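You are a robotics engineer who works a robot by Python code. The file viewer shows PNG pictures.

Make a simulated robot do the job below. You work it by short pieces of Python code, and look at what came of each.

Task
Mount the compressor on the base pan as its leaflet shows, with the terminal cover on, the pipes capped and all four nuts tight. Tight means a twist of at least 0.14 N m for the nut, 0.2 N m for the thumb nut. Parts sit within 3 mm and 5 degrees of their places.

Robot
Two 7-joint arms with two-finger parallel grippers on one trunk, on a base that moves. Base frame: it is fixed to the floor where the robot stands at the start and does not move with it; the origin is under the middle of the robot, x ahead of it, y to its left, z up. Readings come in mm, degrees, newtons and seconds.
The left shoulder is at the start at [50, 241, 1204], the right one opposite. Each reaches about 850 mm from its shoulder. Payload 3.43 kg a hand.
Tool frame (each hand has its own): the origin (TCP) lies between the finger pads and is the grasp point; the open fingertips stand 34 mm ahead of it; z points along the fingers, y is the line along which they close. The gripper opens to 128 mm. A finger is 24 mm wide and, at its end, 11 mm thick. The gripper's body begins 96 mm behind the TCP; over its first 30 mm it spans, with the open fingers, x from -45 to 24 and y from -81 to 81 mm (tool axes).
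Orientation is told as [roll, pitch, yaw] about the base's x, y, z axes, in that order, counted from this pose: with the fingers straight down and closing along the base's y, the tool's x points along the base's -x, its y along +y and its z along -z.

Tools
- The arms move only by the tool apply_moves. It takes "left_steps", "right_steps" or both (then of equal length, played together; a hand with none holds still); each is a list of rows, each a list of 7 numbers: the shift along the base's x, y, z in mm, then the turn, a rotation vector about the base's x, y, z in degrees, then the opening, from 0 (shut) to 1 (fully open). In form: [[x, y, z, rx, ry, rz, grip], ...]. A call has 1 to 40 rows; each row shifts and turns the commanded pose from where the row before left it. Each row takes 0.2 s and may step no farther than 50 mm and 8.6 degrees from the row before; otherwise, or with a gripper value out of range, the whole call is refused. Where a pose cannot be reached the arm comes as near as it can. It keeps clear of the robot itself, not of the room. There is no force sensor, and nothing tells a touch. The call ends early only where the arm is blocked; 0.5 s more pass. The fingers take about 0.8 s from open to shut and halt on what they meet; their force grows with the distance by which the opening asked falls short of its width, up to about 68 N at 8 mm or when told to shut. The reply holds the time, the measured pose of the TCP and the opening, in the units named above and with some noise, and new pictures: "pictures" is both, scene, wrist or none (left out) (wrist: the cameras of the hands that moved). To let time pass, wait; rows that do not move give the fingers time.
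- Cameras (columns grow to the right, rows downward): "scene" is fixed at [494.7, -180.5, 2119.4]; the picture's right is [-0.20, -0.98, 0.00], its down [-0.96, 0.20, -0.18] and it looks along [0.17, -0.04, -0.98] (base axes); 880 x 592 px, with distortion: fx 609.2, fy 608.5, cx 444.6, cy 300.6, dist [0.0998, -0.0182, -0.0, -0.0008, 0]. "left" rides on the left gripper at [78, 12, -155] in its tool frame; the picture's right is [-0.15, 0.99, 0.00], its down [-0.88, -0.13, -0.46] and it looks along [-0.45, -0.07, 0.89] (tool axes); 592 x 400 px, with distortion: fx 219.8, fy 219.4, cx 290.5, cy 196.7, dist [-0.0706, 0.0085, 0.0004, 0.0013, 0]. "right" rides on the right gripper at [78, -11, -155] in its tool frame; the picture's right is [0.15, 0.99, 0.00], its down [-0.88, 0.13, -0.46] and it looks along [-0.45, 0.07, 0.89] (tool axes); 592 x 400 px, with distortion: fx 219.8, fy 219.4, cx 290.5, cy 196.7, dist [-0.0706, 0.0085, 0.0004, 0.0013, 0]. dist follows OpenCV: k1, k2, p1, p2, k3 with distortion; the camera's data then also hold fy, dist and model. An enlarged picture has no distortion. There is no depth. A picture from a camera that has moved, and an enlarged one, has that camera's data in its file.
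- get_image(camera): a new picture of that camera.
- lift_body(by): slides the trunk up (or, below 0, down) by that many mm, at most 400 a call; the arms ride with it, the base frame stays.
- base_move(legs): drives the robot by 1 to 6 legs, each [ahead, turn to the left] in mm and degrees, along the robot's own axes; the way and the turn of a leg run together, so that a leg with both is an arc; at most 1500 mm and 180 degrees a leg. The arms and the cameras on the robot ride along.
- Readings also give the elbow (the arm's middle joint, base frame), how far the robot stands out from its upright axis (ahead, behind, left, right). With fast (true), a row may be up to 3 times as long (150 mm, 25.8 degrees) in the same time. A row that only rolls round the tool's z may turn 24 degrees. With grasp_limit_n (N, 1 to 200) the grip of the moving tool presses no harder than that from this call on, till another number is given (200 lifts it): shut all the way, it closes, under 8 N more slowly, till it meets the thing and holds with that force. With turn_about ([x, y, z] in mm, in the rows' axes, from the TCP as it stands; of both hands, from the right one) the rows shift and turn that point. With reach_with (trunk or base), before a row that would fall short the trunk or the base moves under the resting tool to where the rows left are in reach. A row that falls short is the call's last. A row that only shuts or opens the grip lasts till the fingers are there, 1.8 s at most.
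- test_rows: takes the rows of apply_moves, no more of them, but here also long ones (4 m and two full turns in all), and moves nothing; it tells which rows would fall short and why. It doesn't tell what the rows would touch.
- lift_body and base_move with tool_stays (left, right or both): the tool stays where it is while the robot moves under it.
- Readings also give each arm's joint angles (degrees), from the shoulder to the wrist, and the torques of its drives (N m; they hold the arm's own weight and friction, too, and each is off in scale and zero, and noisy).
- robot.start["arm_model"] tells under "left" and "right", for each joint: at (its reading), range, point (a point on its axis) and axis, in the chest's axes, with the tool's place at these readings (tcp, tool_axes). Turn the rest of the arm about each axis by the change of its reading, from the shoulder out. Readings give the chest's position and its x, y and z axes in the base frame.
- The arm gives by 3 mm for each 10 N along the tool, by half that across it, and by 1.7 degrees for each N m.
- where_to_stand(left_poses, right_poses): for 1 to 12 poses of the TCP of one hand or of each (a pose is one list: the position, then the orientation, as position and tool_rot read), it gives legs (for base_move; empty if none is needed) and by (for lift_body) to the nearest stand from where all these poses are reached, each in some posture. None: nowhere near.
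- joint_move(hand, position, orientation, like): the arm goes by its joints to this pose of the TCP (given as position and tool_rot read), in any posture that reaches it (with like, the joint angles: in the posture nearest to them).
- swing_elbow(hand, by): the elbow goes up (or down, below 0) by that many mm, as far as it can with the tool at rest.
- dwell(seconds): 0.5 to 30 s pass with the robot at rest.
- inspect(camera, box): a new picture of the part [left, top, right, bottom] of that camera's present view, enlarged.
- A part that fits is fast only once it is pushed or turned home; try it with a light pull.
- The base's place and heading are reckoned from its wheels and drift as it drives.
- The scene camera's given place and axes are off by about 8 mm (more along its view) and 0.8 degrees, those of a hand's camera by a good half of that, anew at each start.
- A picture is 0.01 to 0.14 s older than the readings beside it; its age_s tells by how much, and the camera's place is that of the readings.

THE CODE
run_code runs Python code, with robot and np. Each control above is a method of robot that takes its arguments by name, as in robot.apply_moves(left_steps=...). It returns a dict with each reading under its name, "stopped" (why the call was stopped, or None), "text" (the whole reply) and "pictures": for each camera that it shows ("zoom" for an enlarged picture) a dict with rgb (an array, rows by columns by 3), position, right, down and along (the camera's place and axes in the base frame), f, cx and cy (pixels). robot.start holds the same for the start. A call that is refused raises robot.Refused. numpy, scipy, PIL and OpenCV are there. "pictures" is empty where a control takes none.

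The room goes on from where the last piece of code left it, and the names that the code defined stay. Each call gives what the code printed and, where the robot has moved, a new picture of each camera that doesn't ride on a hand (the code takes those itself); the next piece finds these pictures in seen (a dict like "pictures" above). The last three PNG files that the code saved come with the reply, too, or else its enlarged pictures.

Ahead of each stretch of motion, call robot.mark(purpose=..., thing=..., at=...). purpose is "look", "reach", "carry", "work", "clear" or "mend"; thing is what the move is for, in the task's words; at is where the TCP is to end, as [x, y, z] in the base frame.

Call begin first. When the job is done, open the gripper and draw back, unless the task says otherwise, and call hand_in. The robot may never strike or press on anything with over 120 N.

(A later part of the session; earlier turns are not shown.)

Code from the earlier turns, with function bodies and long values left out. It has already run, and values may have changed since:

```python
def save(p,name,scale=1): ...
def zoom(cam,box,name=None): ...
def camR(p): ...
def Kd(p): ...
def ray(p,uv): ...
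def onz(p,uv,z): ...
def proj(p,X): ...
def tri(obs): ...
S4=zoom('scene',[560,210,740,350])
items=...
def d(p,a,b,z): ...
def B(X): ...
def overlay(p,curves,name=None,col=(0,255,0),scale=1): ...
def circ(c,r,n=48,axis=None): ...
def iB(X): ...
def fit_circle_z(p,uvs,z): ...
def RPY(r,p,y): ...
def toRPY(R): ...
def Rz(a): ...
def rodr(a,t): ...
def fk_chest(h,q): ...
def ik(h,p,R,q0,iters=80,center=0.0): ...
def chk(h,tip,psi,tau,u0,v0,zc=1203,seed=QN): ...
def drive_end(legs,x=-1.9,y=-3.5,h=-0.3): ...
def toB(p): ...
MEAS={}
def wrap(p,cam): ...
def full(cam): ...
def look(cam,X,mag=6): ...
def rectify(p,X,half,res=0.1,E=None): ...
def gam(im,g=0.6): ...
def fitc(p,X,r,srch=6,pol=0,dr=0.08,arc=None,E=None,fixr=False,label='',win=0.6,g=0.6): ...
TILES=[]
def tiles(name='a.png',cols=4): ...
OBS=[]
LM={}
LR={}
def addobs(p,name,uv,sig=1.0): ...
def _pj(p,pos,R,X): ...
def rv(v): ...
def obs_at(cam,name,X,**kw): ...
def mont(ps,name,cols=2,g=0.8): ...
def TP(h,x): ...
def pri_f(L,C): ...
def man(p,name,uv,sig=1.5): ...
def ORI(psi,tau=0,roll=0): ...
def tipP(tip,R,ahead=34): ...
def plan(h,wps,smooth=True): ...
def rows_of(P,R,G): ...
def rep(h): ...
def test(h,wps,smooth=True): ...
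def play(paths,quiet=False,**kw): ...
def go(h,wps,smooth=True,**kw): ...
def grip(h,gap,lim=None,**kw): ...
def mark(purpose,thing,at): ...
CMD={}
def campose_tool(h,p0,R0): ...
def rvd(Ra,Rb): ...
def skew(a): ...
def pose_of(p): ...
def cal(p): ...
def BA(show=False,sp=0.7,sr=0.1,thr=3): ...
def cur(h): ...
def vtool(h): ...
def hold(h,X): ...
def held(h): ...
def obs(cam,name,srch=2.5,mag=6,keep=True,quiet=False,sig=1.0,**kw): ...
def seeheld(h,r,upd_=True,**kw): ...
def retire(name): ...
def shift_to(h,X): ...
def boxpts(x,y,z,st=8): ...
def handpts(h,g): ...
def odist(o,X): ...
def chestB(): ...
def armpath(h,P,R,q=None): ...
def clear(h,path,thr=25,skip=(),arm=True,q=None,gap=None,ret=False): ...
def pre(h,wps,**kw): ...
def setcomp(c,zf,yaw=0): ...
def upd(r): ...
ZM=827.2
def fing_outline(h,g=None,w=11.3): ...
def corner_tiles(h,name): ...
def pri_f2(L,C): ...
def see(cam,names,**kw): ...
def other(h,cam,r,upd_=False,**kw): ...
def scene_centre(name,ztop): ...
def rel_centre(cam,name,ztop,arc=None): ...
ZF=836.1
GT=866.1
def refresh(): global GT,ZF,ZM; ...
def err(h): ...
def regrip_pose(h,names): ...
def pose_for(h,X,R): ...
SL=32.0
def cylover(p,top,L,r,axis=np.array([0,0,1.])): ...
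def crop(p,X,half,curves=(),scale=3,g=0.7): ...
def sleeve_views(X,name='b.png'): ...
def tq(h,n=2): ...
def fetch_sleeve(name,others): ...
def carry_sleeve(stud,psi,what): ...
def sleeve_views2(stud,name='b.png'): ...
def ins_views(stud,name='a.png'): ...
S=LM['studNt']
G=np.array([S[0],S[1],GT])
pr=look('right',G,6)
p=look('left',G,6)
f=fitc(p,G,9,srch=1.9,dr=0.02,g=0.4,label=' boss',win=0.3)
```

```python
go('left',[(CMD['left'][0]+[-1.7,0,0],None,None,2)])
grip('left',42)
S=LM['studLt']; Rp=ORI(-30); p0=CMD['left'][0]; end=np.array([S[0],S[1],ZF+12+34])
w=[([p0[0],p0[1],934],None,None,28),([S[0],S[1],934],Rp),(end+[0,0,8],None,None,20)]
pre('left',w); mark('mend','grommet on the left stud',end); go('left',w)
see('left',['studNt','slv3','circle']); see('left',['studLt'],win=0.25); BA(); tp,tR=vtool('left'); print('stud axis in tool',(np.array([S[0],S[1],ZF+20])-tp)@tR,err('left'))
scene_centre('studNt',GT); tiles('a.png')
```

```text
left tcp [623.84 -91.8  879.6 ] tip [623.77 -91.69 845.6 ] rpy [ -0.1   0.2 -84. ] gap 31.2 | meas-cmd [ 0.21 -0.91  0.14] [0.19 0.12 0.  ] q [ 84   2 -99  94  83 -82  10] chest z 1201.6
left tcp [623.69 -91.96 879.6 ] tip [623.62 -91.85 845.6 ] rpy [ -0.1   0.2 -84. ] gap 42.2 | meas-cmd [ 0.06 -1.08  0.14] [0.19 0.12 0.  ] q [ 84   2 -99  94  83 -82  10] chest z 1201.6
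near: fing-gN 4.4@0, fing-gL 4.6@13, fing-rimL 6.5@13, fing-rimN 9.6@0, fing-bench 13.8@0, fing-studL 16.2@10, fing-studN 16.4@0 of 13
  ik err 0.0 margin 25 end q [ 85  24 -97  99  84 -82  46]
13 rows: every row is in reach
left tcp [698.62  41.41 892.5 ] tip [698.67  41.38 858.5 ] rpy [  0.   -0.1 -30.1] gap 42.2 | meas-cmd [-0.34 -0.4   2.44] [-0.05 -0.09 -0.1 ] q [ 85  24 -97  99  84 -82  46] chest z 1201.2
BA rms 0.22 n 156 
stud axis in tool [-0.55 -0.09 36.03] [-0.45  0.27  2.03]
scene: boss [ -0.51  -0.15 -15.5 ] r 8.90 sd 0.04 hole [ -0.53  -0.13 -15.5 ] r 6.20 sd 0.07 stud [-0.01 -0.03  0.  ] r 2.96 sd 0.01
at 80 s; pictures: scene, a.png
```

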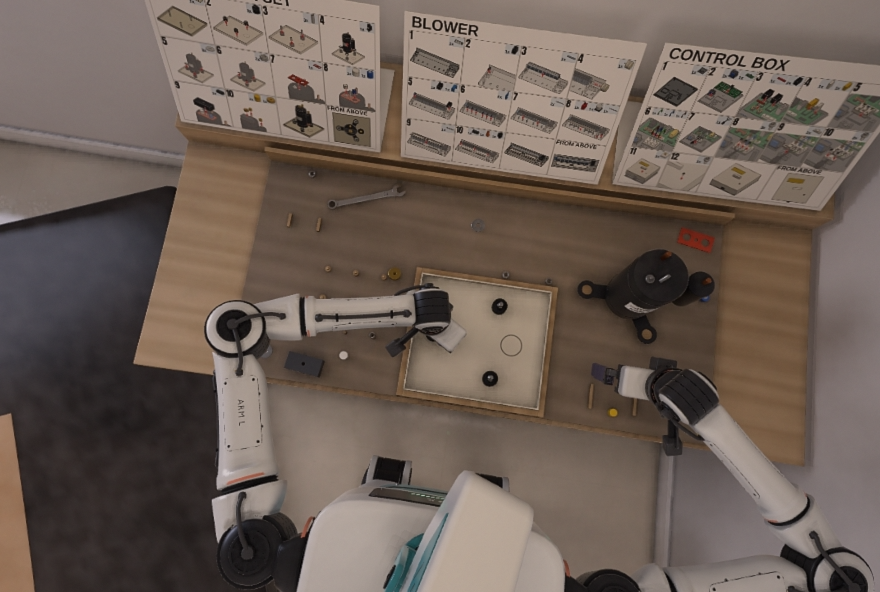

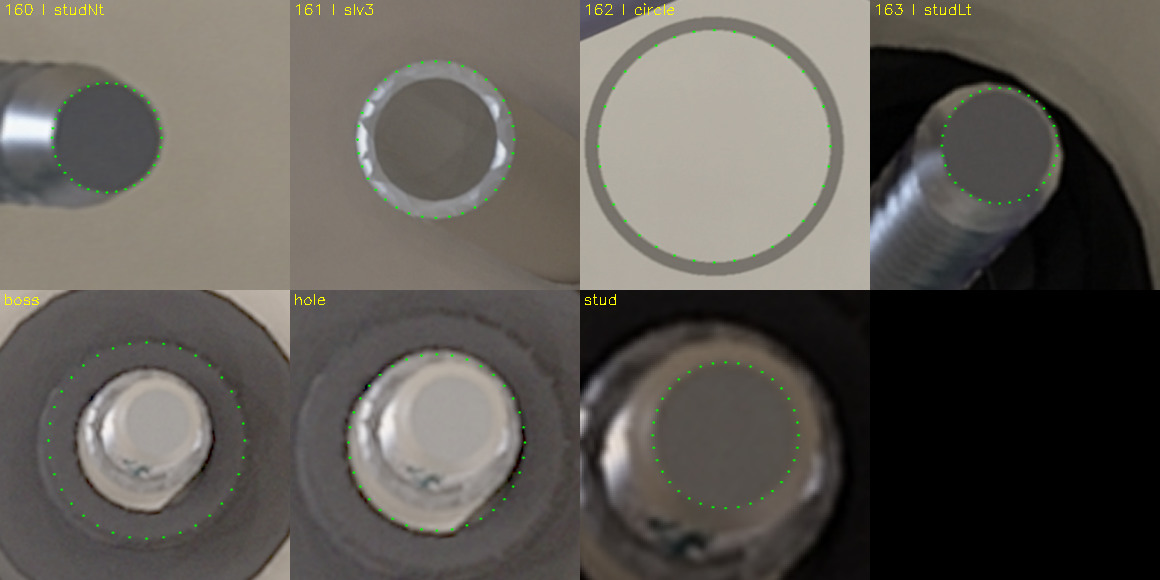

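```python
go('left',[(CMD['left'][0]+[0,0,-10.5],None,None,10)])
grip('left',0,lim=9)
see('left',['studNt','slv3','circle']); TILES.clear(); LR['studLt']=LR['studNt']=LR['studFt']=(2.95,{'dr':0.03,'flat':1.5,'win':0.22,'g':1.0})
rel_centre('left','studLt',GT,[(-30,240)]); BA(); tiles('a.png')
```

```text
left tcp [698.68  40.37 879.9 ] tip [698.68  40.37 845.9 ] rpy [  0.    0.  -30.1] gap 42.2 | meas-cmd [-0.27 -1.44  0.34] [ 0.   0.  -0.1] q [ 84  24 -98  99  83 -80  46] chest z 1201.2
left tcp [698.59  40.33 880.  ] tip [698.56  40.28 846.  ] rpy [ -0.1   0.  -30.1] gap 31.3 | meas-cmd [-0.37 -1.47  0.44] [-0.09  0.05 -0.1 ] q [ 84  24 -98  99  83 -80  46] chest z 1201.2
left boss [ -1.01  -0.43 -15.49] r 9.01 sd 0.11 hole [ -0.59  -0.54 -15.49] r 6.08 sd 0.02
BA rms 0.22 n 160
at 84 s; pictures: scene, a.png
```

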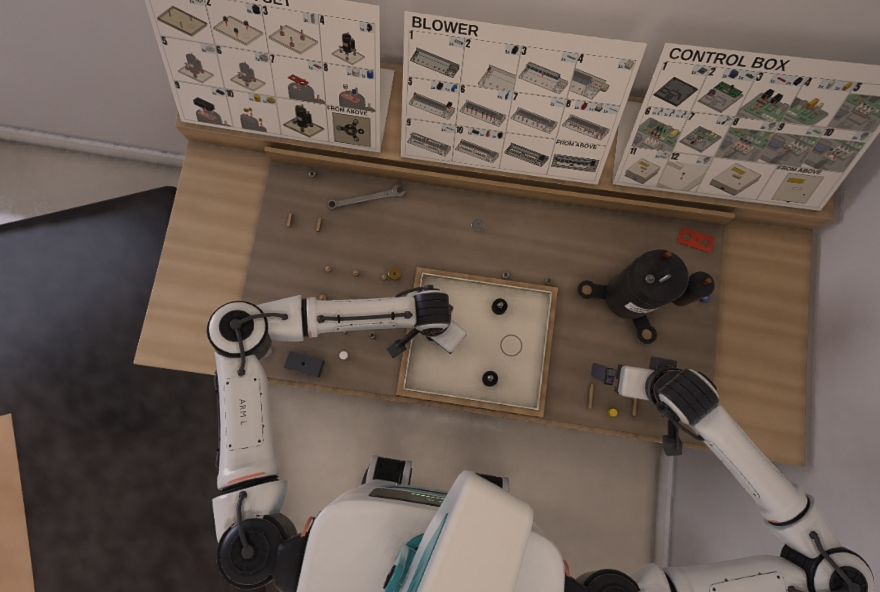

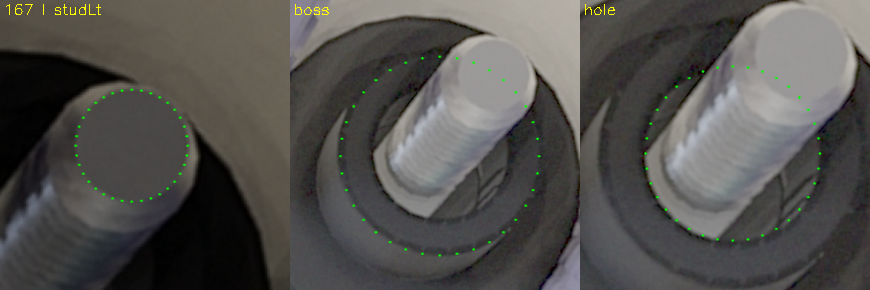

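```python
go('left',[(CMD['left'][0]+[0.8,0.8,0],None,None,2)])
see('left',['studNt','slv3','circle']); TILES.clear()
rel_centre('left','studLt',GT,[(-30,240)]); BA(); tiles('a.png')
```

```text
left tcp [700.46  41.34 881.6 ] tip [700.43  41.28 847.6 ] rpy [ -0.1   0.  -30.1] gap 31.4 | meas-cmd [ 0.7  -1.27  2.04] [-0.09  0.05 -0.1 ] q [ 84  24 -98  98  83 -80  45] chest z 1201.2
left boss [  0.41   0.19 -15.47] r 9.07 sd 0.11 hole [  0.82   0.04 -15.47] r 6.16 sd 0.02
BA rms 0.22 n 164
at 85 s; pictures: scene, a.png
```

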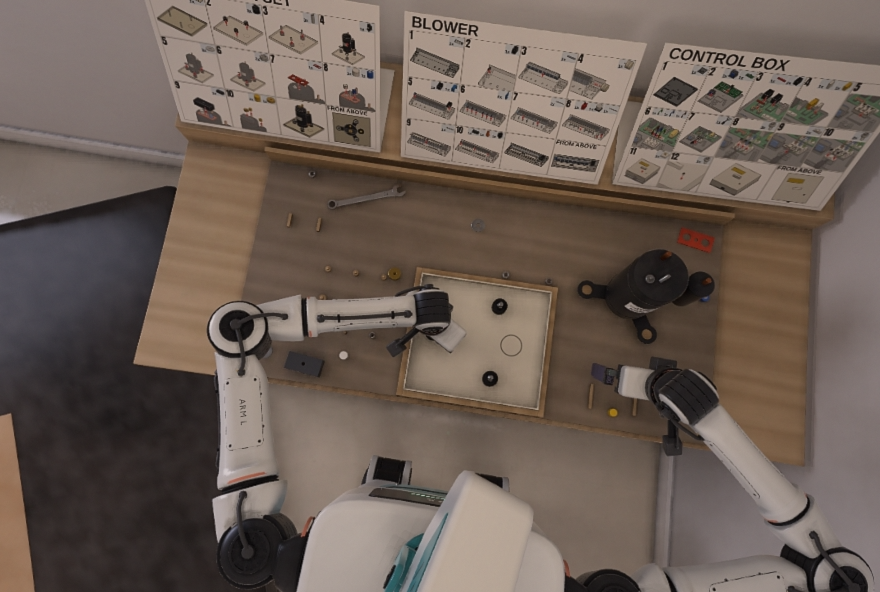

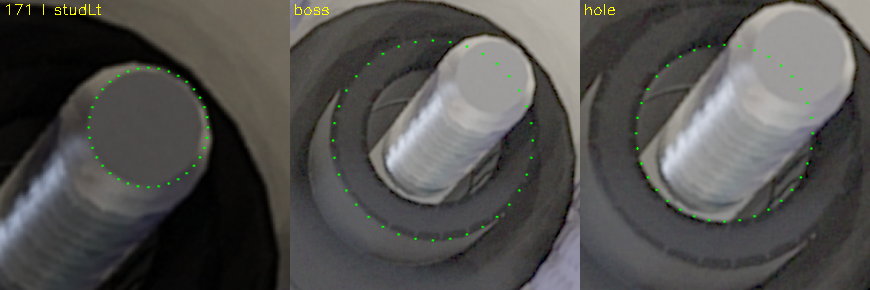

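```python
grip('left',42)
def fetch_sleeve(name,others):
    Rg=ORI(-15); p0=CMD['left'][0]; hov=tipP(LM[name]+[0,0,12],Rg); tg=tipP(LM[name]-[0,0,12],Rg)
    w=[([p0[0],p0[1],934],None,None,28),([hov[0],hov[1],932],Rg,28),(hov,None,None,20)]
    clear('left',plan('left',w)); mark('reach','sleeve',tg); go('left',w)
    see('left',[name]+others); BA(); e=err('left'); tg=tipP(LM[name]-[0,0,12],Rg)
    dL=scene_centre('studLt',GT)
    go('left',[(tg-e*0.6,None,None,12)])
    grip('left',0,lim=15); see('left',others); BA(); TILES.clear()
    hold('left',LM[name]); seeheld('left',4.35,dr=0.02,srch=1.4,win=0.3); tp,tR=vtool('left'); print('top in tool',(held('left')-tp)@tR); return dL
dL=fetch_sleeve('slv3',['white','wash1','cover'])
carry_sleeve('studLt',-30,'left stud')
see('left',['studNt','circle','white']); BA(); print('to stud',LM['studLt']-held('left'),dL); tiles('a.png'); sleeve_views2('studLt')
```

```text
left tcp [700.58  41.28 881.6 ] tip [700.55  41.23 847.6 ] rpy [ -0.1   0.  -30.1] gap 42.4 | meas-cmd [ 0.83 -1.33  2.04] [-0.09  0.05 -0.1 ] q [ 84  24 -98  98  83 -80  45] chest z 1201.2
near: fing-rimL 1.9@0, fing-gL 3.5@0, fing-studL 12.8@3, fing-bench 13.9@0 of 9
  ik err 0.0 margin 29 end q [ 87  48 -97 115  84 -82  53]
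left tcp [672.06 163.73 910.6 ] tip [672.02 163.56 876.6 ] rpy [ -0.3   0.  -15. ] gap 27.4 | meas-cmd [-0.02  0.06  1.19] [-0.29  0.08 -0.  ] q [ 88  48 -98 115  85 -82  53] chest z 1201.4
175 left cover d [ 0.6  -0.58] r 3.22 sd 0.11 n 90 REJECTED
BA rms 0.22 n 167 
scene: boss [  1.02  -0.58 -15.45] r 8.92 sd 0.03 hole [  0.16  -0.26 -15.45] r 5.88 sd 0.12 stud [0.21 0.19 0.  ] r 3.37 sd 0.05
left tcp [671.33 164.   886.6 ] tip [671.28 163.82 852.6 ] rpy [ -0.3   0.  -15. ] gap 27.4 | meas-cmd [-1.45  0.83  1.45] [-0.29  0.08 -0.  ] q [ 85  47 -99 114  82 -80  52] chest z 1201.4
left tcp [671.42 164.03 886.7 ] tip [671.38 163.86 852.7 ] rpy [ -0.3   0.  -15. ] gap 9.6 | meas-cmd [-1.35  0.86  1.55] [-0.29  0.08 -0.  ] q [ 85  47 -99 114  82 -80  52] chest z 1201.4
BA rms 0.22 n 170 
held [672.2  163.5  863.41] slip [ 0.08 -0.19  0.  ] r 4.40 sd 0.04 n 73
top in tool [-0.25 -0.42 22.67]
near: fing-bench 19.5@0 of 9
  ik err 0.0 margin 28 end q [ 90  25 -94 101  89 -86  46]
9 rows: every row is in reach
left tcp [698.98  41.01 942.  ] tip [699.1   40.87 908.  ] rpy [ -0.1  -0.3 -30. ] gap 9.5 | meas-cmd [-0.06 -1.35  0.82] [-0.24 -0.21 -0.  ] q [ 89  25 -94 101  88 -86  46] chest z 1205.0
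white out of view
BA rms 0.22 n 172 
to stud [ -0.24   0.8  -36.81] [  0.81  -0.77 -15.45]
at 93 s; pictures: scene, a.png, b.png
```

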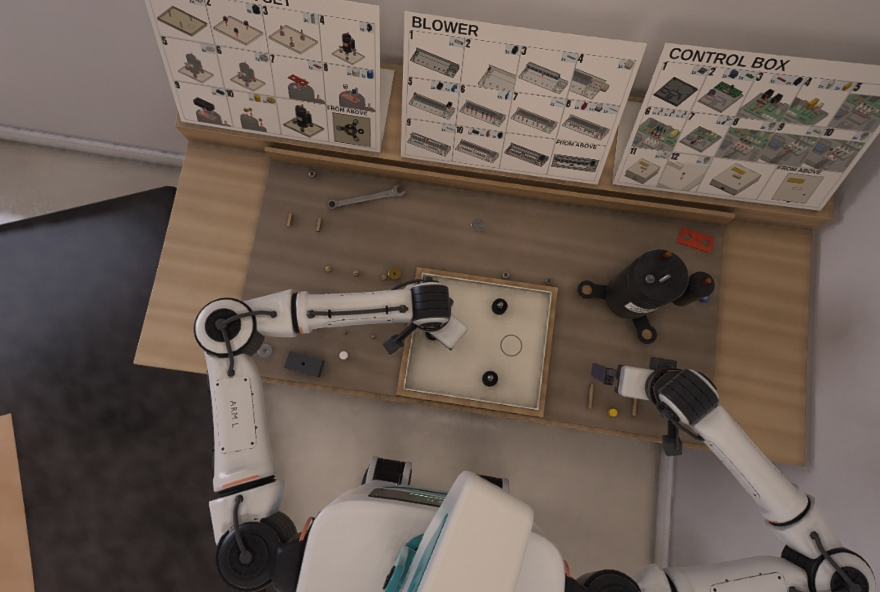

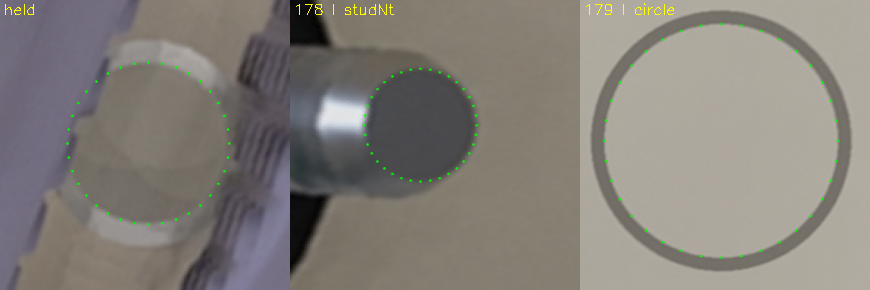

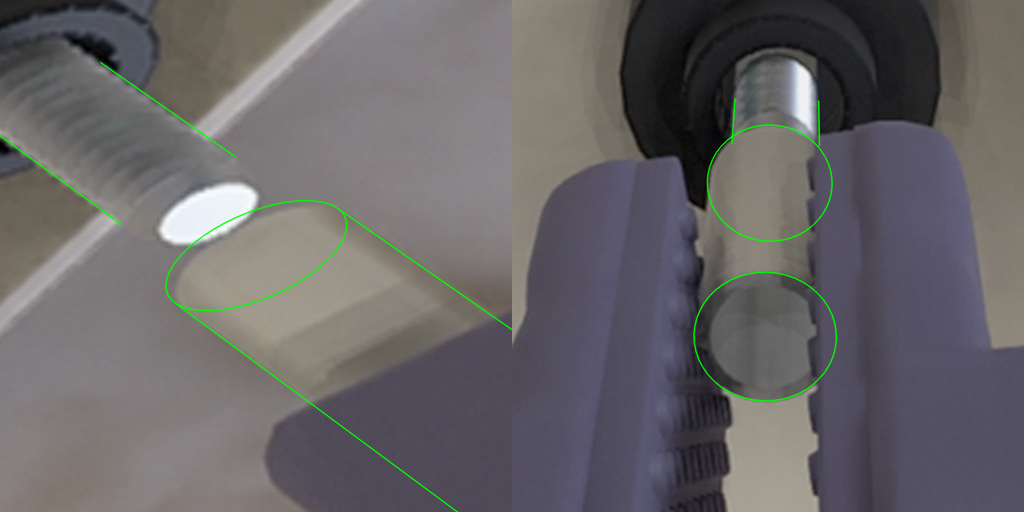

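```python
S=LM['studLt']; a=shift_to('left',[S[0]+0.7,S[1]-0.1,S[2]+SL+1]); b=shift_to('left',[S[0]+1.0,S[1]-0.1,GT+SL-3.5])
go('left',[(a,None,None,3),(b,None,None,6)]); print(tq('left'))
see('left',['circle','studNt']); BA(); print('err',err('left'),'to stud',LM['studLt']-held('left')); TILES.clear(); ins_views('studLt')
```

```text
left tcp [700.24  42.22 919.7 ] tip [700.21  42.16 885.7 ] rpy [ -0.1   0.  -30.1] gap 9.5 | meas-cmd [ 0.44 -0.84  2.26] [-0.09  0.05 -0.1 ] q [ 87  24 -95 100  86 -84  46] chest z 1205.0
[array([ 9.24,  0.32,  8.81,  0.24, -0.06, -0.04,  0.05]), array([ 9.13,  0.3 ,  6.2 , -0.25, -0.53, -0.3 , -0.03])]
BA rms 0.22 n 174 
err [-0.74 -0.39  2.1 ] to stud [ -0.    -0.32 -15.4 ]
at 94 s; pictures: scene, a.png
```

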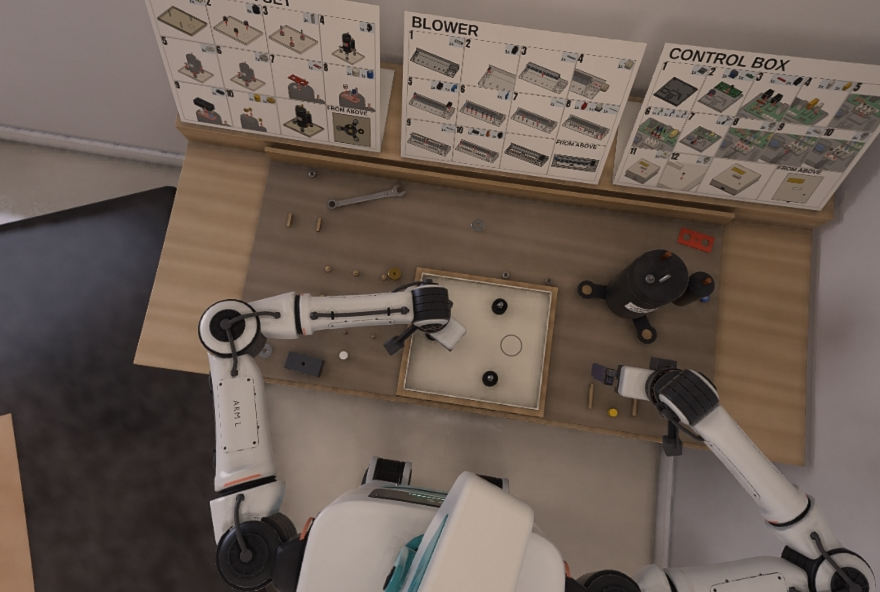

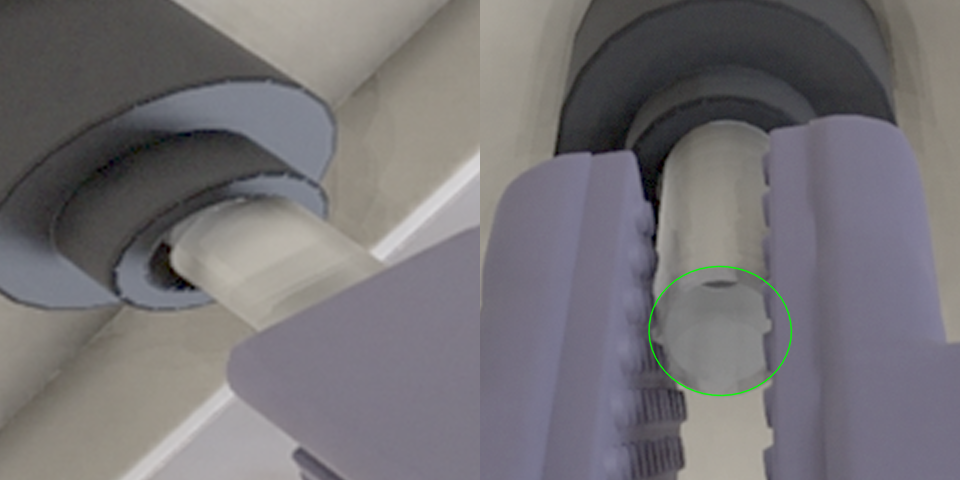

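```python
p0=CMD['left'][0]
go('left',[(p0+[0.8,-0.5,3.5],None,None,3.5),(p0+[1.5,-0.8,3.5],None,None,1),(p0+[1.5,-0.8,-1],None,None,2.5)],smooth=False); print(tq('left'))
see('left',['circle','studNt']); BA(); print('err',err('left'),'to stud',LM['studLt']-held('left')); TILES.clear(); ins_views('studLt')
```

```text
left tcp [699.53  41.53 919.3 ] tip [699.48  41.56 885.3 ] rpy [  0.    0.1 -30.1] gap 9.5 | meas-cmd [-1.77 -0.72  2.86] [ 0.05  0.09 -0.1 ] q [ 87  24 -95 100  86 -84  46] chest z 1205.1
[array([ 9.13,  0.3 ,  6.2 , -0.25, -0.53, -0.3 , -0.03]), array([ 8.11,  0.8 ,  6.59, -0.46, -1.09, -0.2 , -0.02])]
BA rms 0.22 n 176 
err [-1.4  -0.12  2.93] to stud [ -0.79   0.14 -15.23]
at 95 s; pictures: scene, a.png
```

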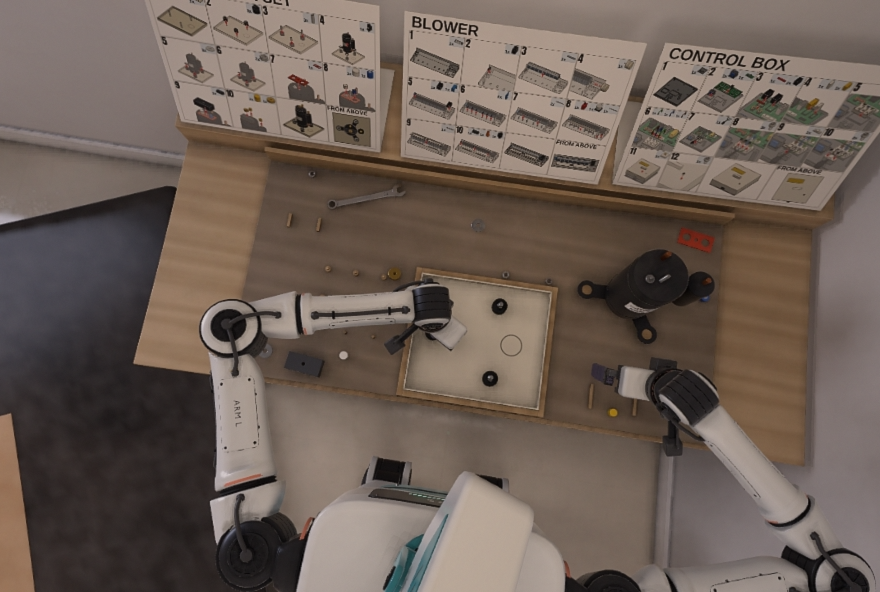

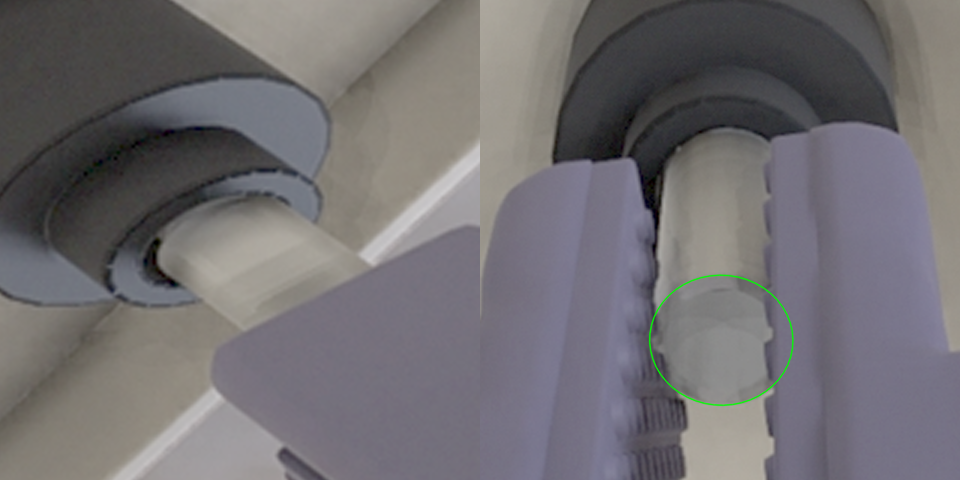

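```python
go('left',[(CMD['left'][0]+[-0.8,0.1,0.3],None,42,2)],smooth=False); grip('left',42)
see('left',['circle','studNt']); BA(); TILES.clear(); G=np.array([*LM['studLt'][:2],GT]); pr=look('right',G,6); p=look('left',G,6)
mont([crop(pr,G,80,[],3,0.45),crop(p,G+[0,0,10],120,[],2,0.45)],'a.png',3,g=1)
```

```text
left tcp [699.57  42.29 917.7 ] tip [699.52  42.32 883.7 ] rpy [  0.    0.1 -30.1] gap 42.6 | meas-cmd [-0.93 -0.06  0.96] [ 0.05  0.09 -0.1 ] q [ 87  24 -95 100  86 -84  46] chest z 1204.9
left tcp [699.61  42.2  917.8 ] tip [699.56  42.23 883.8 ] rpy [  0.    0.1 -30.1] gap 42.6 | meas-cmd [-0.89 -0.16  1.06] [ 0.05  0.09 -0.1 ] q [ 87  24 -95 100  86 -84  46] chest z 1205.0
BA rms 0.22 n 178
at 97 s; pictures: scene, a.png
```

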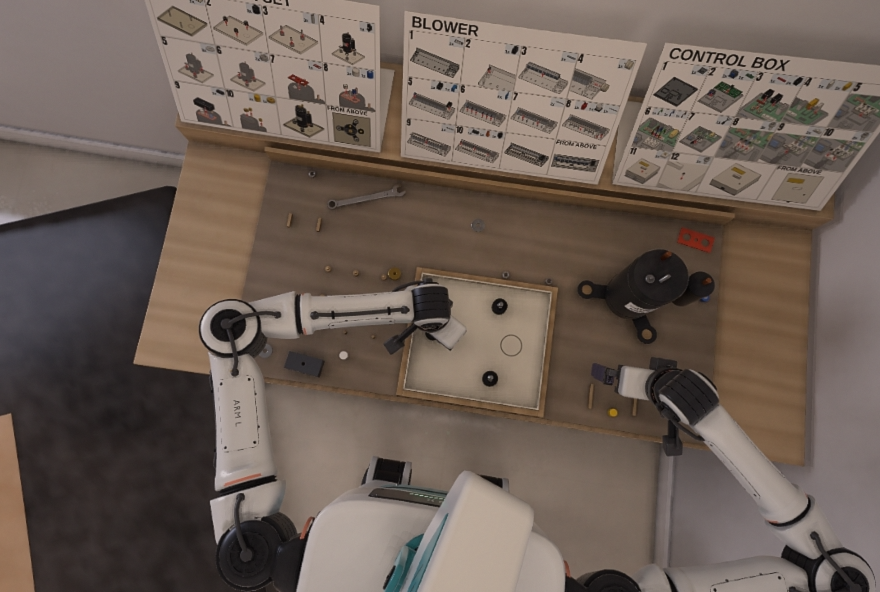

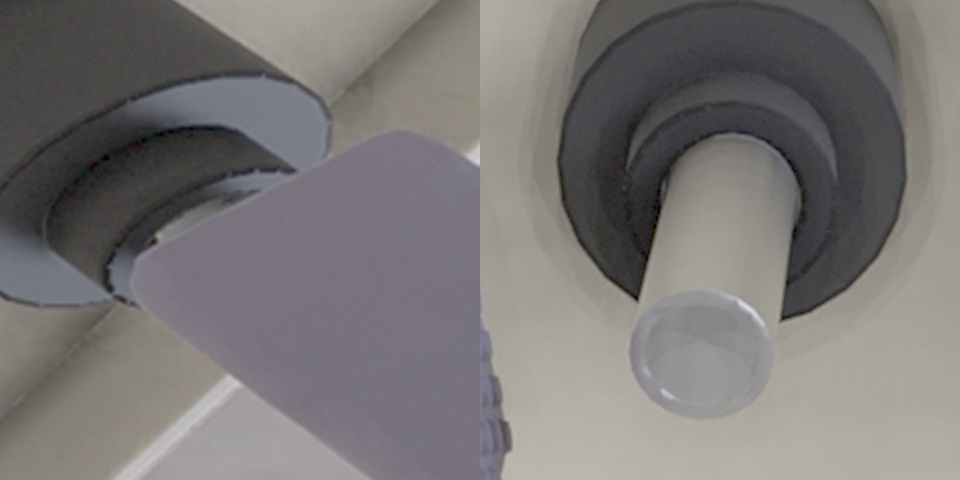

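```python
S=LM['studLt']; end=np.array([S[0],S[1],ZF+12+34]); tp,tR=vtool('left')
mark('mend','grommet under the sleeve on the left stud',end)
go('left',[(CMD['left'][0]+(end-tp)+[0.1,0.2,0],None,None,14)])
grip('left',0,lim=9)
see('left',['circle','studNt']); BA(); TILES.clear(); tp,tR=vtool('left'); print('stud axis in tool',(np.array([S[0],S[1],ZF+20])-tp)@tR)
def body_centre(cam,G):
    p=look(cam,G,6); f=fitc(p,G-[0,0,8],16,srch=1.9,dr=0.02,g=0.4,label='body',win=0.4); print(cam,'body',f['C']-G,f['r'],f['sd']); return p
p=body_centre('left',G); mont([TILES.pop(),crop(p,G+[0,0,10],120,[],2,0.45)],'a.png',3,g=1)
```

```text
left tcp [698.57  39.79 881.2 ] tip [698.52  39.82 847.2 ] rpy [  0.    0.1 -30.1] gap 42.6 | meas-cmd [-0.63 -0.87 -0.01] [ 0.05  0.09 -0.1 ] q [ 84  23 -98  98  83 -80  46] chest z 1205.9
left tcp [698.66  40.14 881.4 ] tip [698.6   40.17 847.4 ] rpy [  0.    0.1 -30.1] gap 31.4 | meas-cmd [-0.55 -0.52  0.19] [ 0.05  0.09 -0.1 ] q [ 84  24 -98  98  83 -80  46] chest z 1205.9
BA rms 0.22 n 180 
stud axis in tool [ 0.12  0.83 25.64]
left body [ 0.17 -1.3  -8.  ] 15.845019815835412 0.039307910072194314
at 101 s; pictures: scene, a.png
```

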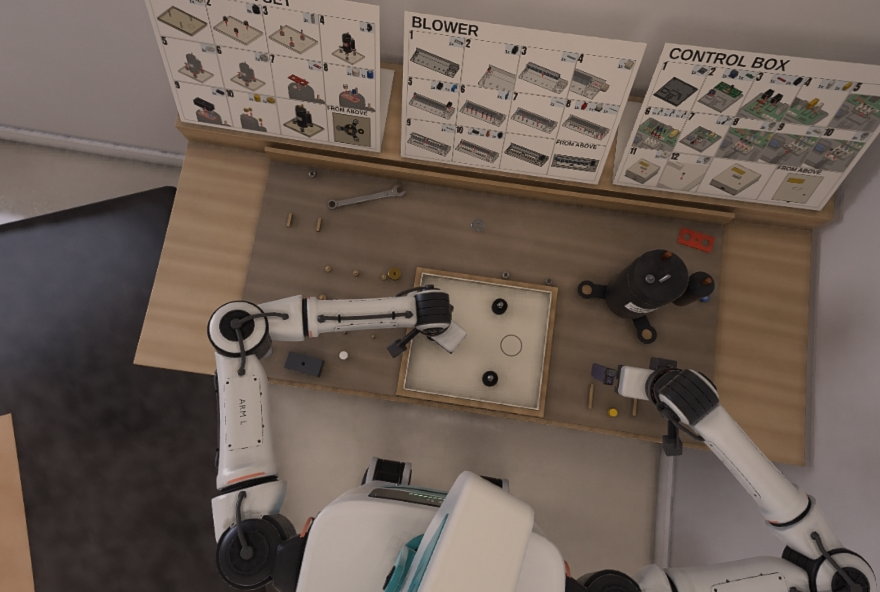

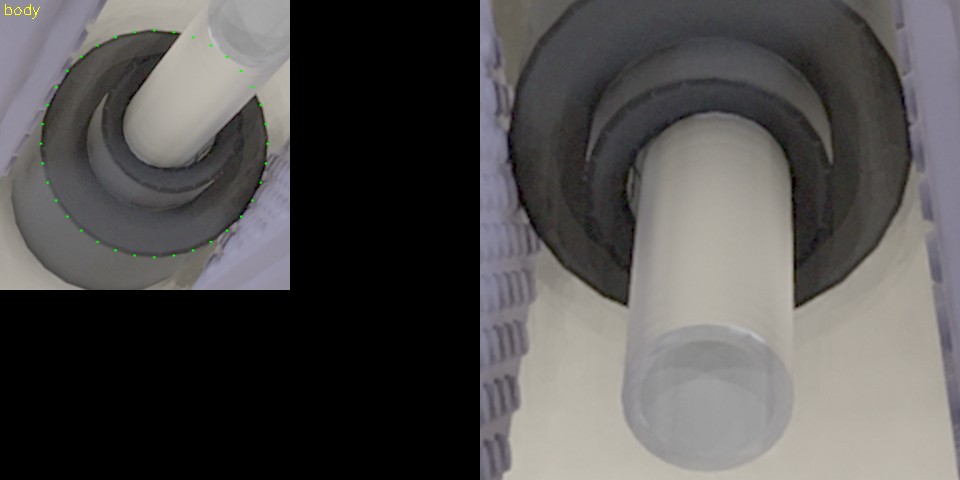

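```python
go('left',[(CMD['left'][0]+[-0.5,1.9,0],None,None,1)],smooth=False)
see('left',['circle','studNt']); BA(); TILES.clear()
p=body_centre('left',G); mont([TILES.pop(),crop(p,G+[0,0,10],120,[],2,0.45)],'a.png',3,g=1)
```

```text
left tcp [698.32  41.94 881.7 ] tip [698.32  41.94 847.7 ] rpy [  0.    0.  -30.1] gap 31.5 | meas-cmd [-0.38 -0.63  0.49] [ 0.   0.  -0.1] q [ 84  24 -98  98  82 -80  46] chest z 1205.9
BA rms 0.22 n 182 
left body [-0.15 -0.43 -8.  ] 15.818789974876184 0.036307682437471
at 101 s; pictures: scene, a.png
```

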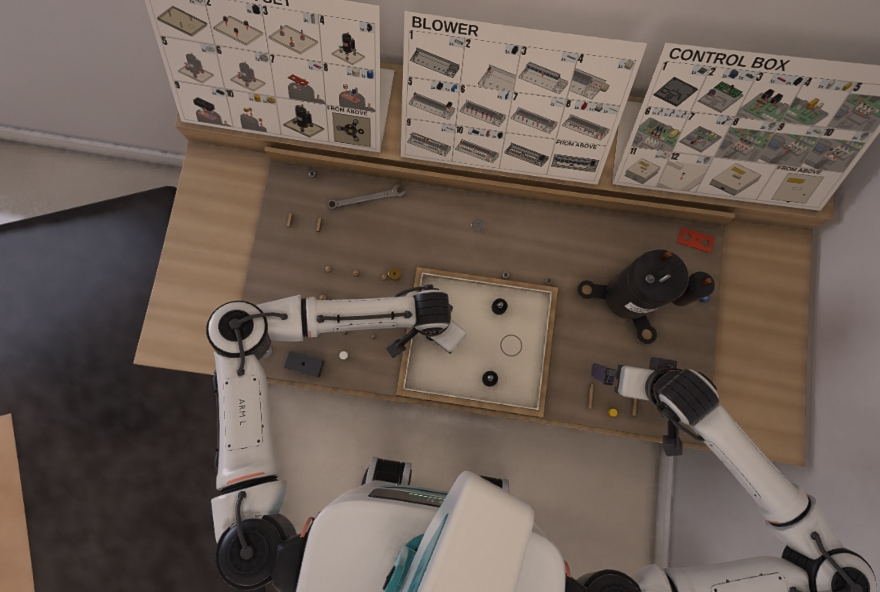

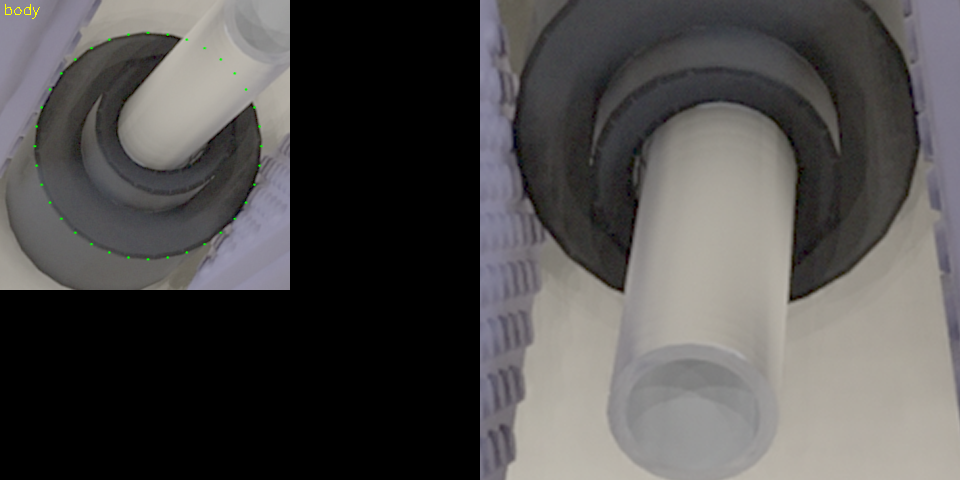

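```python
go('left',[(CMD['left'][0]+[-0.2,1.3,0],None,None,1)],smooth=False)
see('left',['circle','studNt']); BA(); TILES.clear()
p=body_centre('left',G); mont([TILES.pop(),crop(p,G+[0,0,10],120,[],2,0.45)],'a.png',3,g=1)
```

```text
left tcp [697.57  41.66 880.8 ] tip [697.52  41.69 846.8 ] rpy [  0.    0.1 -30.1] gap 31.5 | meas-cmd [-0.93 -2.21 -0.41] [ 0.05  0.09 -0.1 ] q [ 84  24 -98  99  82 -80  46] chest z 1205.9
BA rms 0.22 n 184 
left body [-0.39  1.47 -8.  ] 15.861967868857175 0.035405883773901255
at 102 s; pictures: scene, a.png
```

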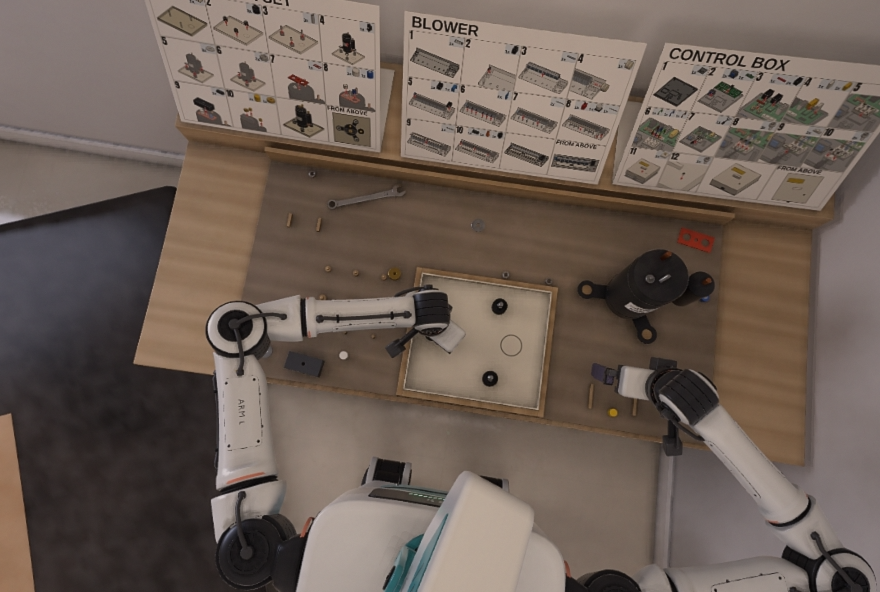

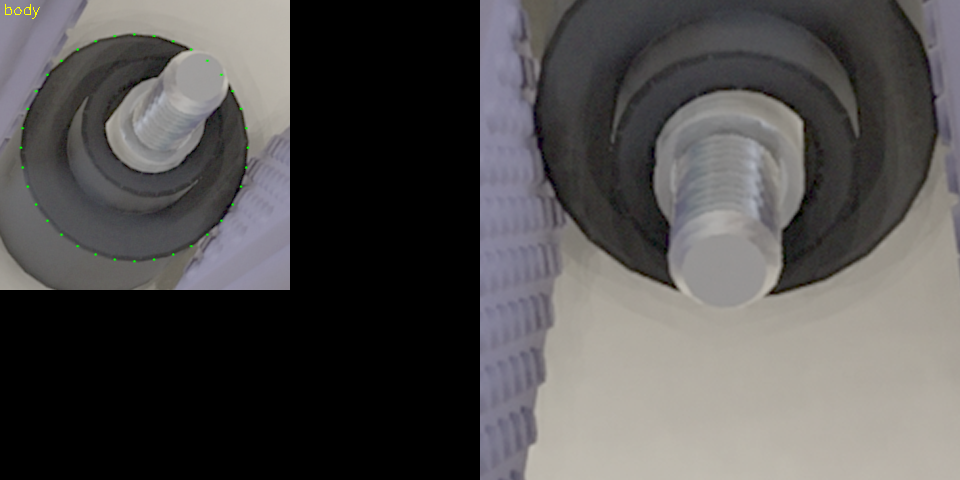

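```python
go('left',[(CMD['left'][0]+[0.3,-1.5,0],None,None,2)],smooth=False)
see('left',['circle','studNt','studLt']); BA(); TILES.clear()
p=body_centre('left',G); TILES.clear()
# measure the compressor on its blocks with the scene and right cameras
for k in ('footN','footL'):
    LM[k]=onz(wrap(S4,'scene'),items[k][1],ZM+18)
see('right',['cap1','cap2','circle','studFt']); BA(); TILES.clear()
for o in OBS:
    if o['name'] in('footN','footL'): o['on']=False
for k in ('footN','footL'):
    LR[k]=(20,{'dr':0.03,'pol':-1,'g':0.5})
    for cam in ('scene','right'): obs(cam,k,srch=3,mag=6)
BA(['footN','footL']); tiles('a.png'); print(ZM)
```

```text
left tcp [698.    41.07 881.4 ] tip [697.94  41.1  847.4 ] rpy [  0.    0.1 -30.1] gap 31.5 | meas-cmd [-0.81 -1.29  0.19] [ 0.05  0.09 -0.1 ] q [ 84  24 -98  98  82 -80  46] chest z 1205.9
BA rms 0.22 n 187 
left body [-0.06  0.26 -8.  ] 15.865843921467526 0.044393130758656474
BA rms 0.22 n 191 
199 scene footN d [ 0.23 -0.39] r 19.99 sd 0.05 n 63 
200 right footN d [-0.21  0.38] r 20.83 sd 0.13 n 49 REJECTED
200 scene footL d [ 0.22 -0.37] r 19.97 sd 0.07 n 61 
201 right footL d [ 0.6  -0.03] r 19.98 sd 0.05 n 44 REJECTED
BA rms 0.22 n 191 
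  footN [ 769.75 -399.67  849.76] [12.81 21.03 66.78]
  footL [ 844.03 -266.39  849.76] [16.72 14.01 66.78]
831.6542416202453
at 102 s; pictures: scene, a.png
```

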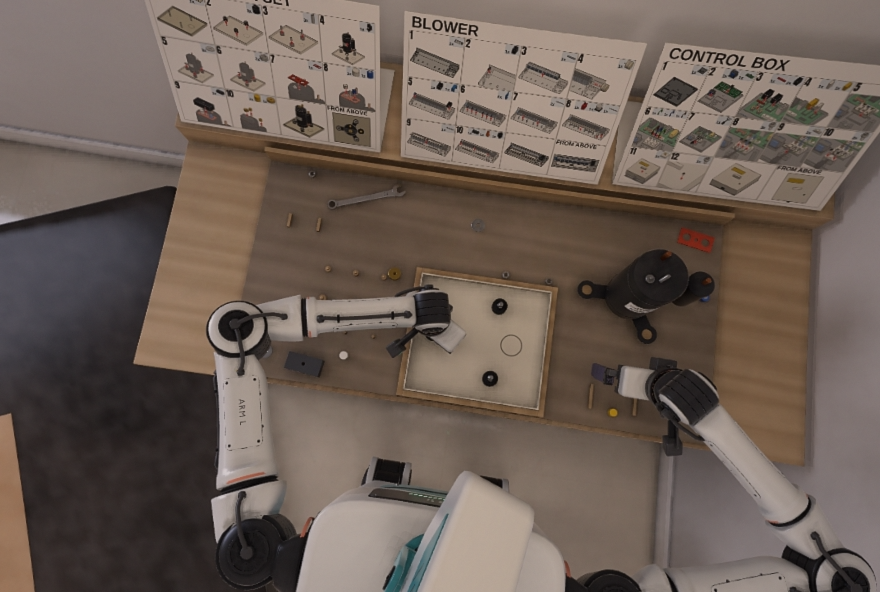

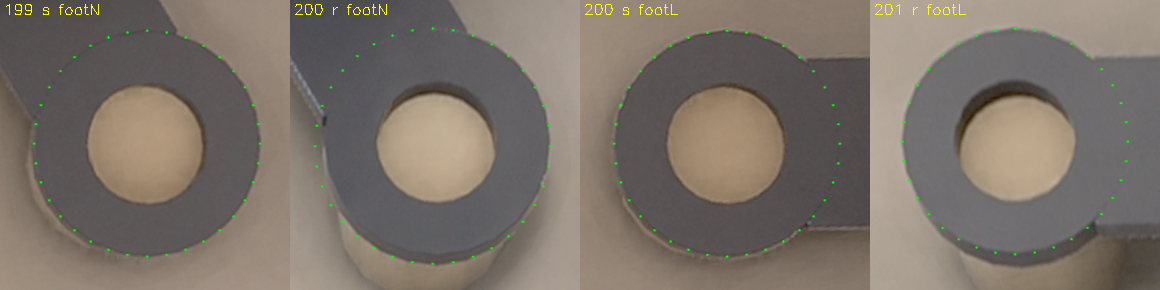

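```python
waitL=np.array([692,160,935.]); Rw=ORI(-90,20)
mark('clear','sleeve on the left stud',waitL); grip('left',42)
p0=CMD['left'][0]; w=[([p0[0],p0[1],932],None,None,28),(waitL,Rw,64)]
pre('left',w); go('left',w)
see('left',['studLt','studNt','studFt','circle']); BA(); refresh()
for k in 'LNF':
    S=LM['stud%st'%k]; p=look('scene',S,8); f2=fitc(p,[S[0],S[1],GT],9,srch=1.9,dr=0.02,g=0.4,label='boss',pol=1,win=0.35); print(k,f2['C']-S,f2['r'],f2['sd']); LM['g'+k]=f2['C']
for k in ('footN','footL'):
    LR[k]=(10.5,{'dr':0.03,'g':0.5,'win':0.4})
    for o in OBS:
        if o['name']==k: o['on']=False
    for cam in ('scene','right'): obs(cam,k,srch=1.5,mag=6)
BA(['footN','footL']); tiles('a.png',6); save(full('left'),'b.png',1.5)
```

```text
left tcp [698.03  40.98 881.4 ] tip [697.98  41.01 847.4 ] rpy [  0.    0.1 -30.1] gap 42.5 | meas-cmd [-0.77 -1.39  0.19] [ 0.05  0.09 -0.1 ] q [ 84  24 -98  98  82 -80  46] chest z 1205.9
near: fing-rimL 2.2@0, fing-gL 4.2@0, fing-bench 15.6@0, fing-studL 15.9@2 of 12
  ik err 0.0 margin 31 end q [ 82  58 -90 111  97 -70 -40]
12 rows: every row is in reach
left tcp [691.64 158.54 936.1 ] tip [691.52 146.75 904.21] rpy [ -0.1 -20.3 -90.3] gap 64.3 | meas-cmd [-0.36 -1.46  1.1 ] [-0.3   0.09 -0.33] q [ 82  58 -89 111  97 -70 -40] chest z 1202.9
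202 left studNt d [-0.83  0.24] r 2.83 sd 0.09 n 60 REJECTED
BA rms 0.61 n 194  big#202 studFt [-9.2  6.5]
L [  0.19  -0.25 -16.  ] 8.936499620899644 0.052600756220289216
N [ -0.45  -0.17 -16.  ] 8.90762927014138 0.030894928049933698
F [  0.36   0.09 -16.  ] 8.93587028099192 0.03217125267199435
204 scene footN d [-0.24  0.38] r 10.18 sd 0.10 n 89 REJECTED
204 right footN d [ 0.05 -0.01] r 10.57 sd 0.05 n 80 
205 scene footL d [-0.28  0.27] r 10.22 sd 0.09 n 88 REJECTED
205 right footL d [-0.04 -0.07] r 10.58 sd 0.06 n 86 
BA rms 0.61 n 194  big#202 studFt [-9.2  6.5]
  footN [ 769.82 -399.69  849.76] [39.04  7.42 52.11]
  footL [ 844.   -266.48  849.76] [52.22 16.33 52.11]
at 106 s; pictures: scene, a.png, b.png
```

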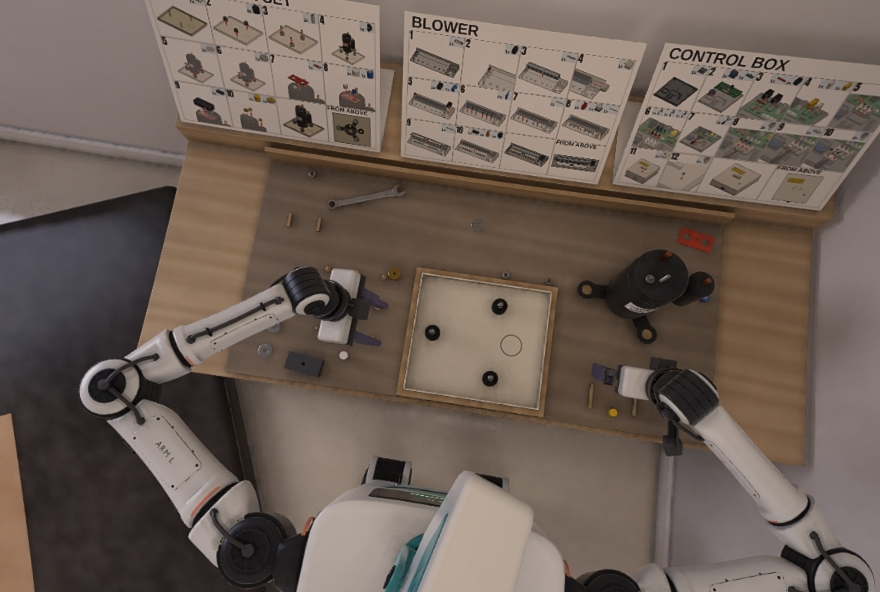

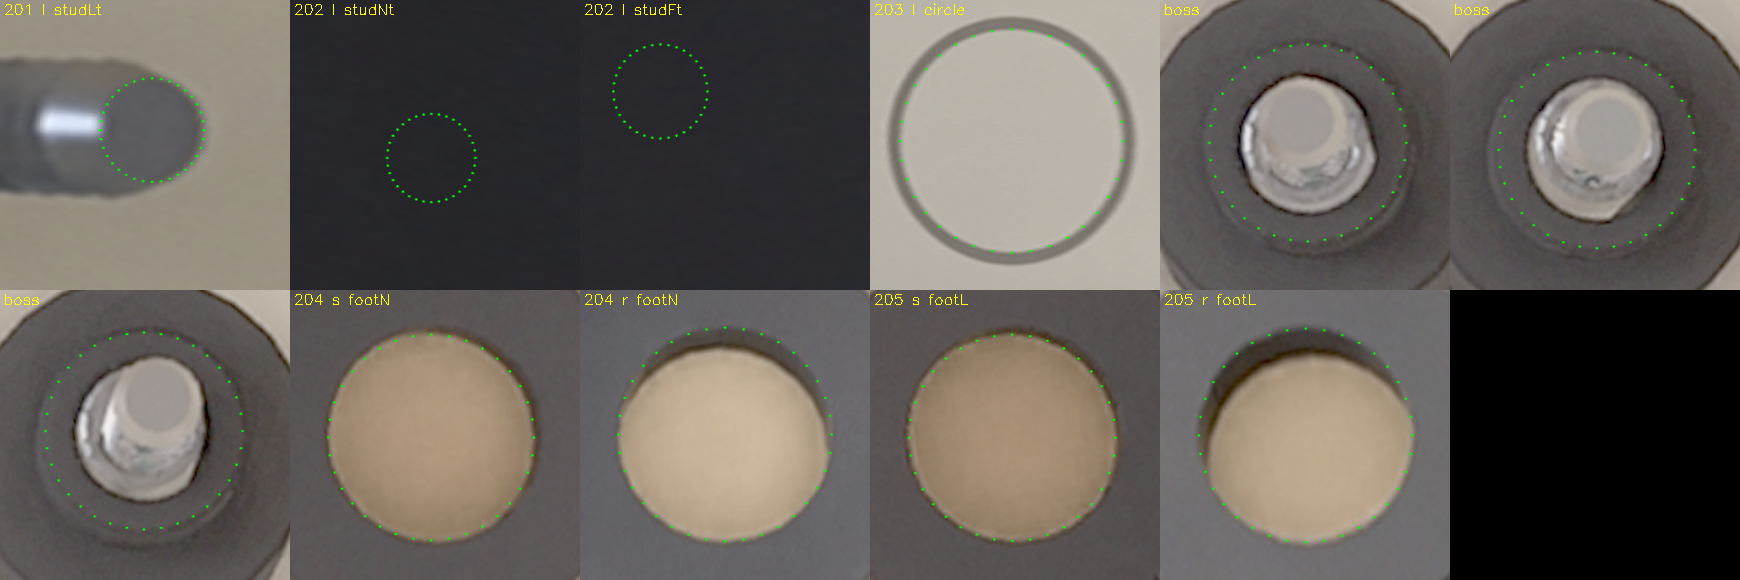

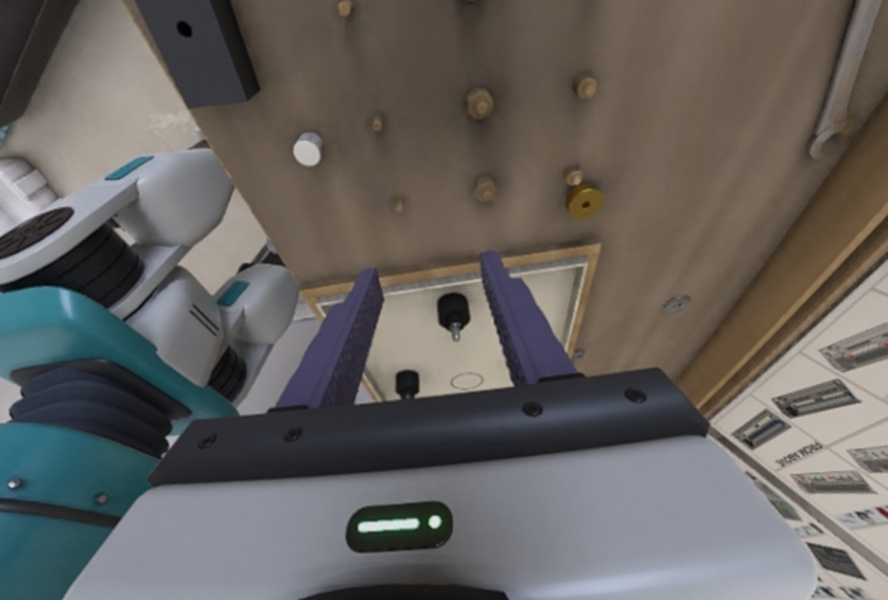

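```python
OBS[202]['on']=False
def blocked(cam,X,r=0):
    """is the point hidden by the camera's own hand?"""
    if cam=='scene': return False
    tp,tR=vtool(cam); pos,_=cur(cam); a=(pos-tp)@tR; b=(np.array(X,float)-tp)@tR; g=MEAS[cam][2]/2
    Q=a+np.linspace(0,1,200)[:,None]*(b-a); m=r*0.3
    body=(Q[:,0]<26+m)&(Q[:,0]>-45)&(abs(Q[:,1])<74+m)&(Q[:,2]<-94)&(Q[:,2]>-190)
    th=np.where(Q[:,2]>10,11,19); fing=(abs(Q[:,0])<12+m)&(abs(Q[:,1])>g)&(abs(Q[:,1])<g+th+m)&(Q[:,2]<34)&(Q[:,2]>-96)
    return bool(body.any() or fing.any())
def see(cam,names,**kw):
    for k in names:
        if blocked(cam,LM[k],LR[k][0]): print(k,'hidden'); continue
        obs(cam,k,quiet=True,**kw)
for k in ('footN','footL'): obs('scene',k,srch=1,pol=-1,dr=0.01,quiet=True,keep=False)
for k in ('footN','footL'):
    p=look('scene',LM[k],6); f=fitc(p,LM[k],20,srch=1,dr=0.02,pol=-1,g=0.5); addobs(p,k,f['uv'],1.0)
BA(['footN','footL']); TILES.clear()
PC=(LM['studLt']+LM['studNt']+LM['studFt'])/3; SH=((LM['footN']-LM['studNt'])+(LM['footL']-LM['studLt']))/2; CC=PC+SH; print(PC,CC)
setcomp(CC,LM['footL'][2]-2)
Rc=ORI(-89.1); tgC=np.array([CC[0],CC[1],996.])
w=[([715,-350,1128],ORI(-40,4)),([CC[0]-15,CC[1],1132],Rc),([CC[0],CC[1],1090],None,None,25)]
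pre('right',w+[(tgC,)])
```

```text
206 scene footN d [ 0.27 -0.41] r 10.18 sd 0.10 n 52 REJECTED
206 scene footL d [ 0.51 -0.07] r 10.23 sd 0.09 n 63 REJECTED
BA rms 0.22 n 195 
  footN [ 769.85 -399.73  849.69] [0.6  0.65 1.49]
  footL [ 844.07 -266.47  849.69] [0.66 0.46 1.49]
[700.47 -46.27 881.45] [ 845.43 -354.55  849.7 ]
near: body-tstud 10.3@18, fing-comp 10.7@15, fing-pipe1 20.1@14, fing-tstud 21.1@10, body-pipe1 22.3@18 of 18
  ik err 0.7 margin 0 end q [ 86  41 -76  65 -98  99 -68]
18 rows: every row is in reach
at 106 s; pictures: scene, 541_zoom.png, 542_zoom.png, 543_zoom.png
```

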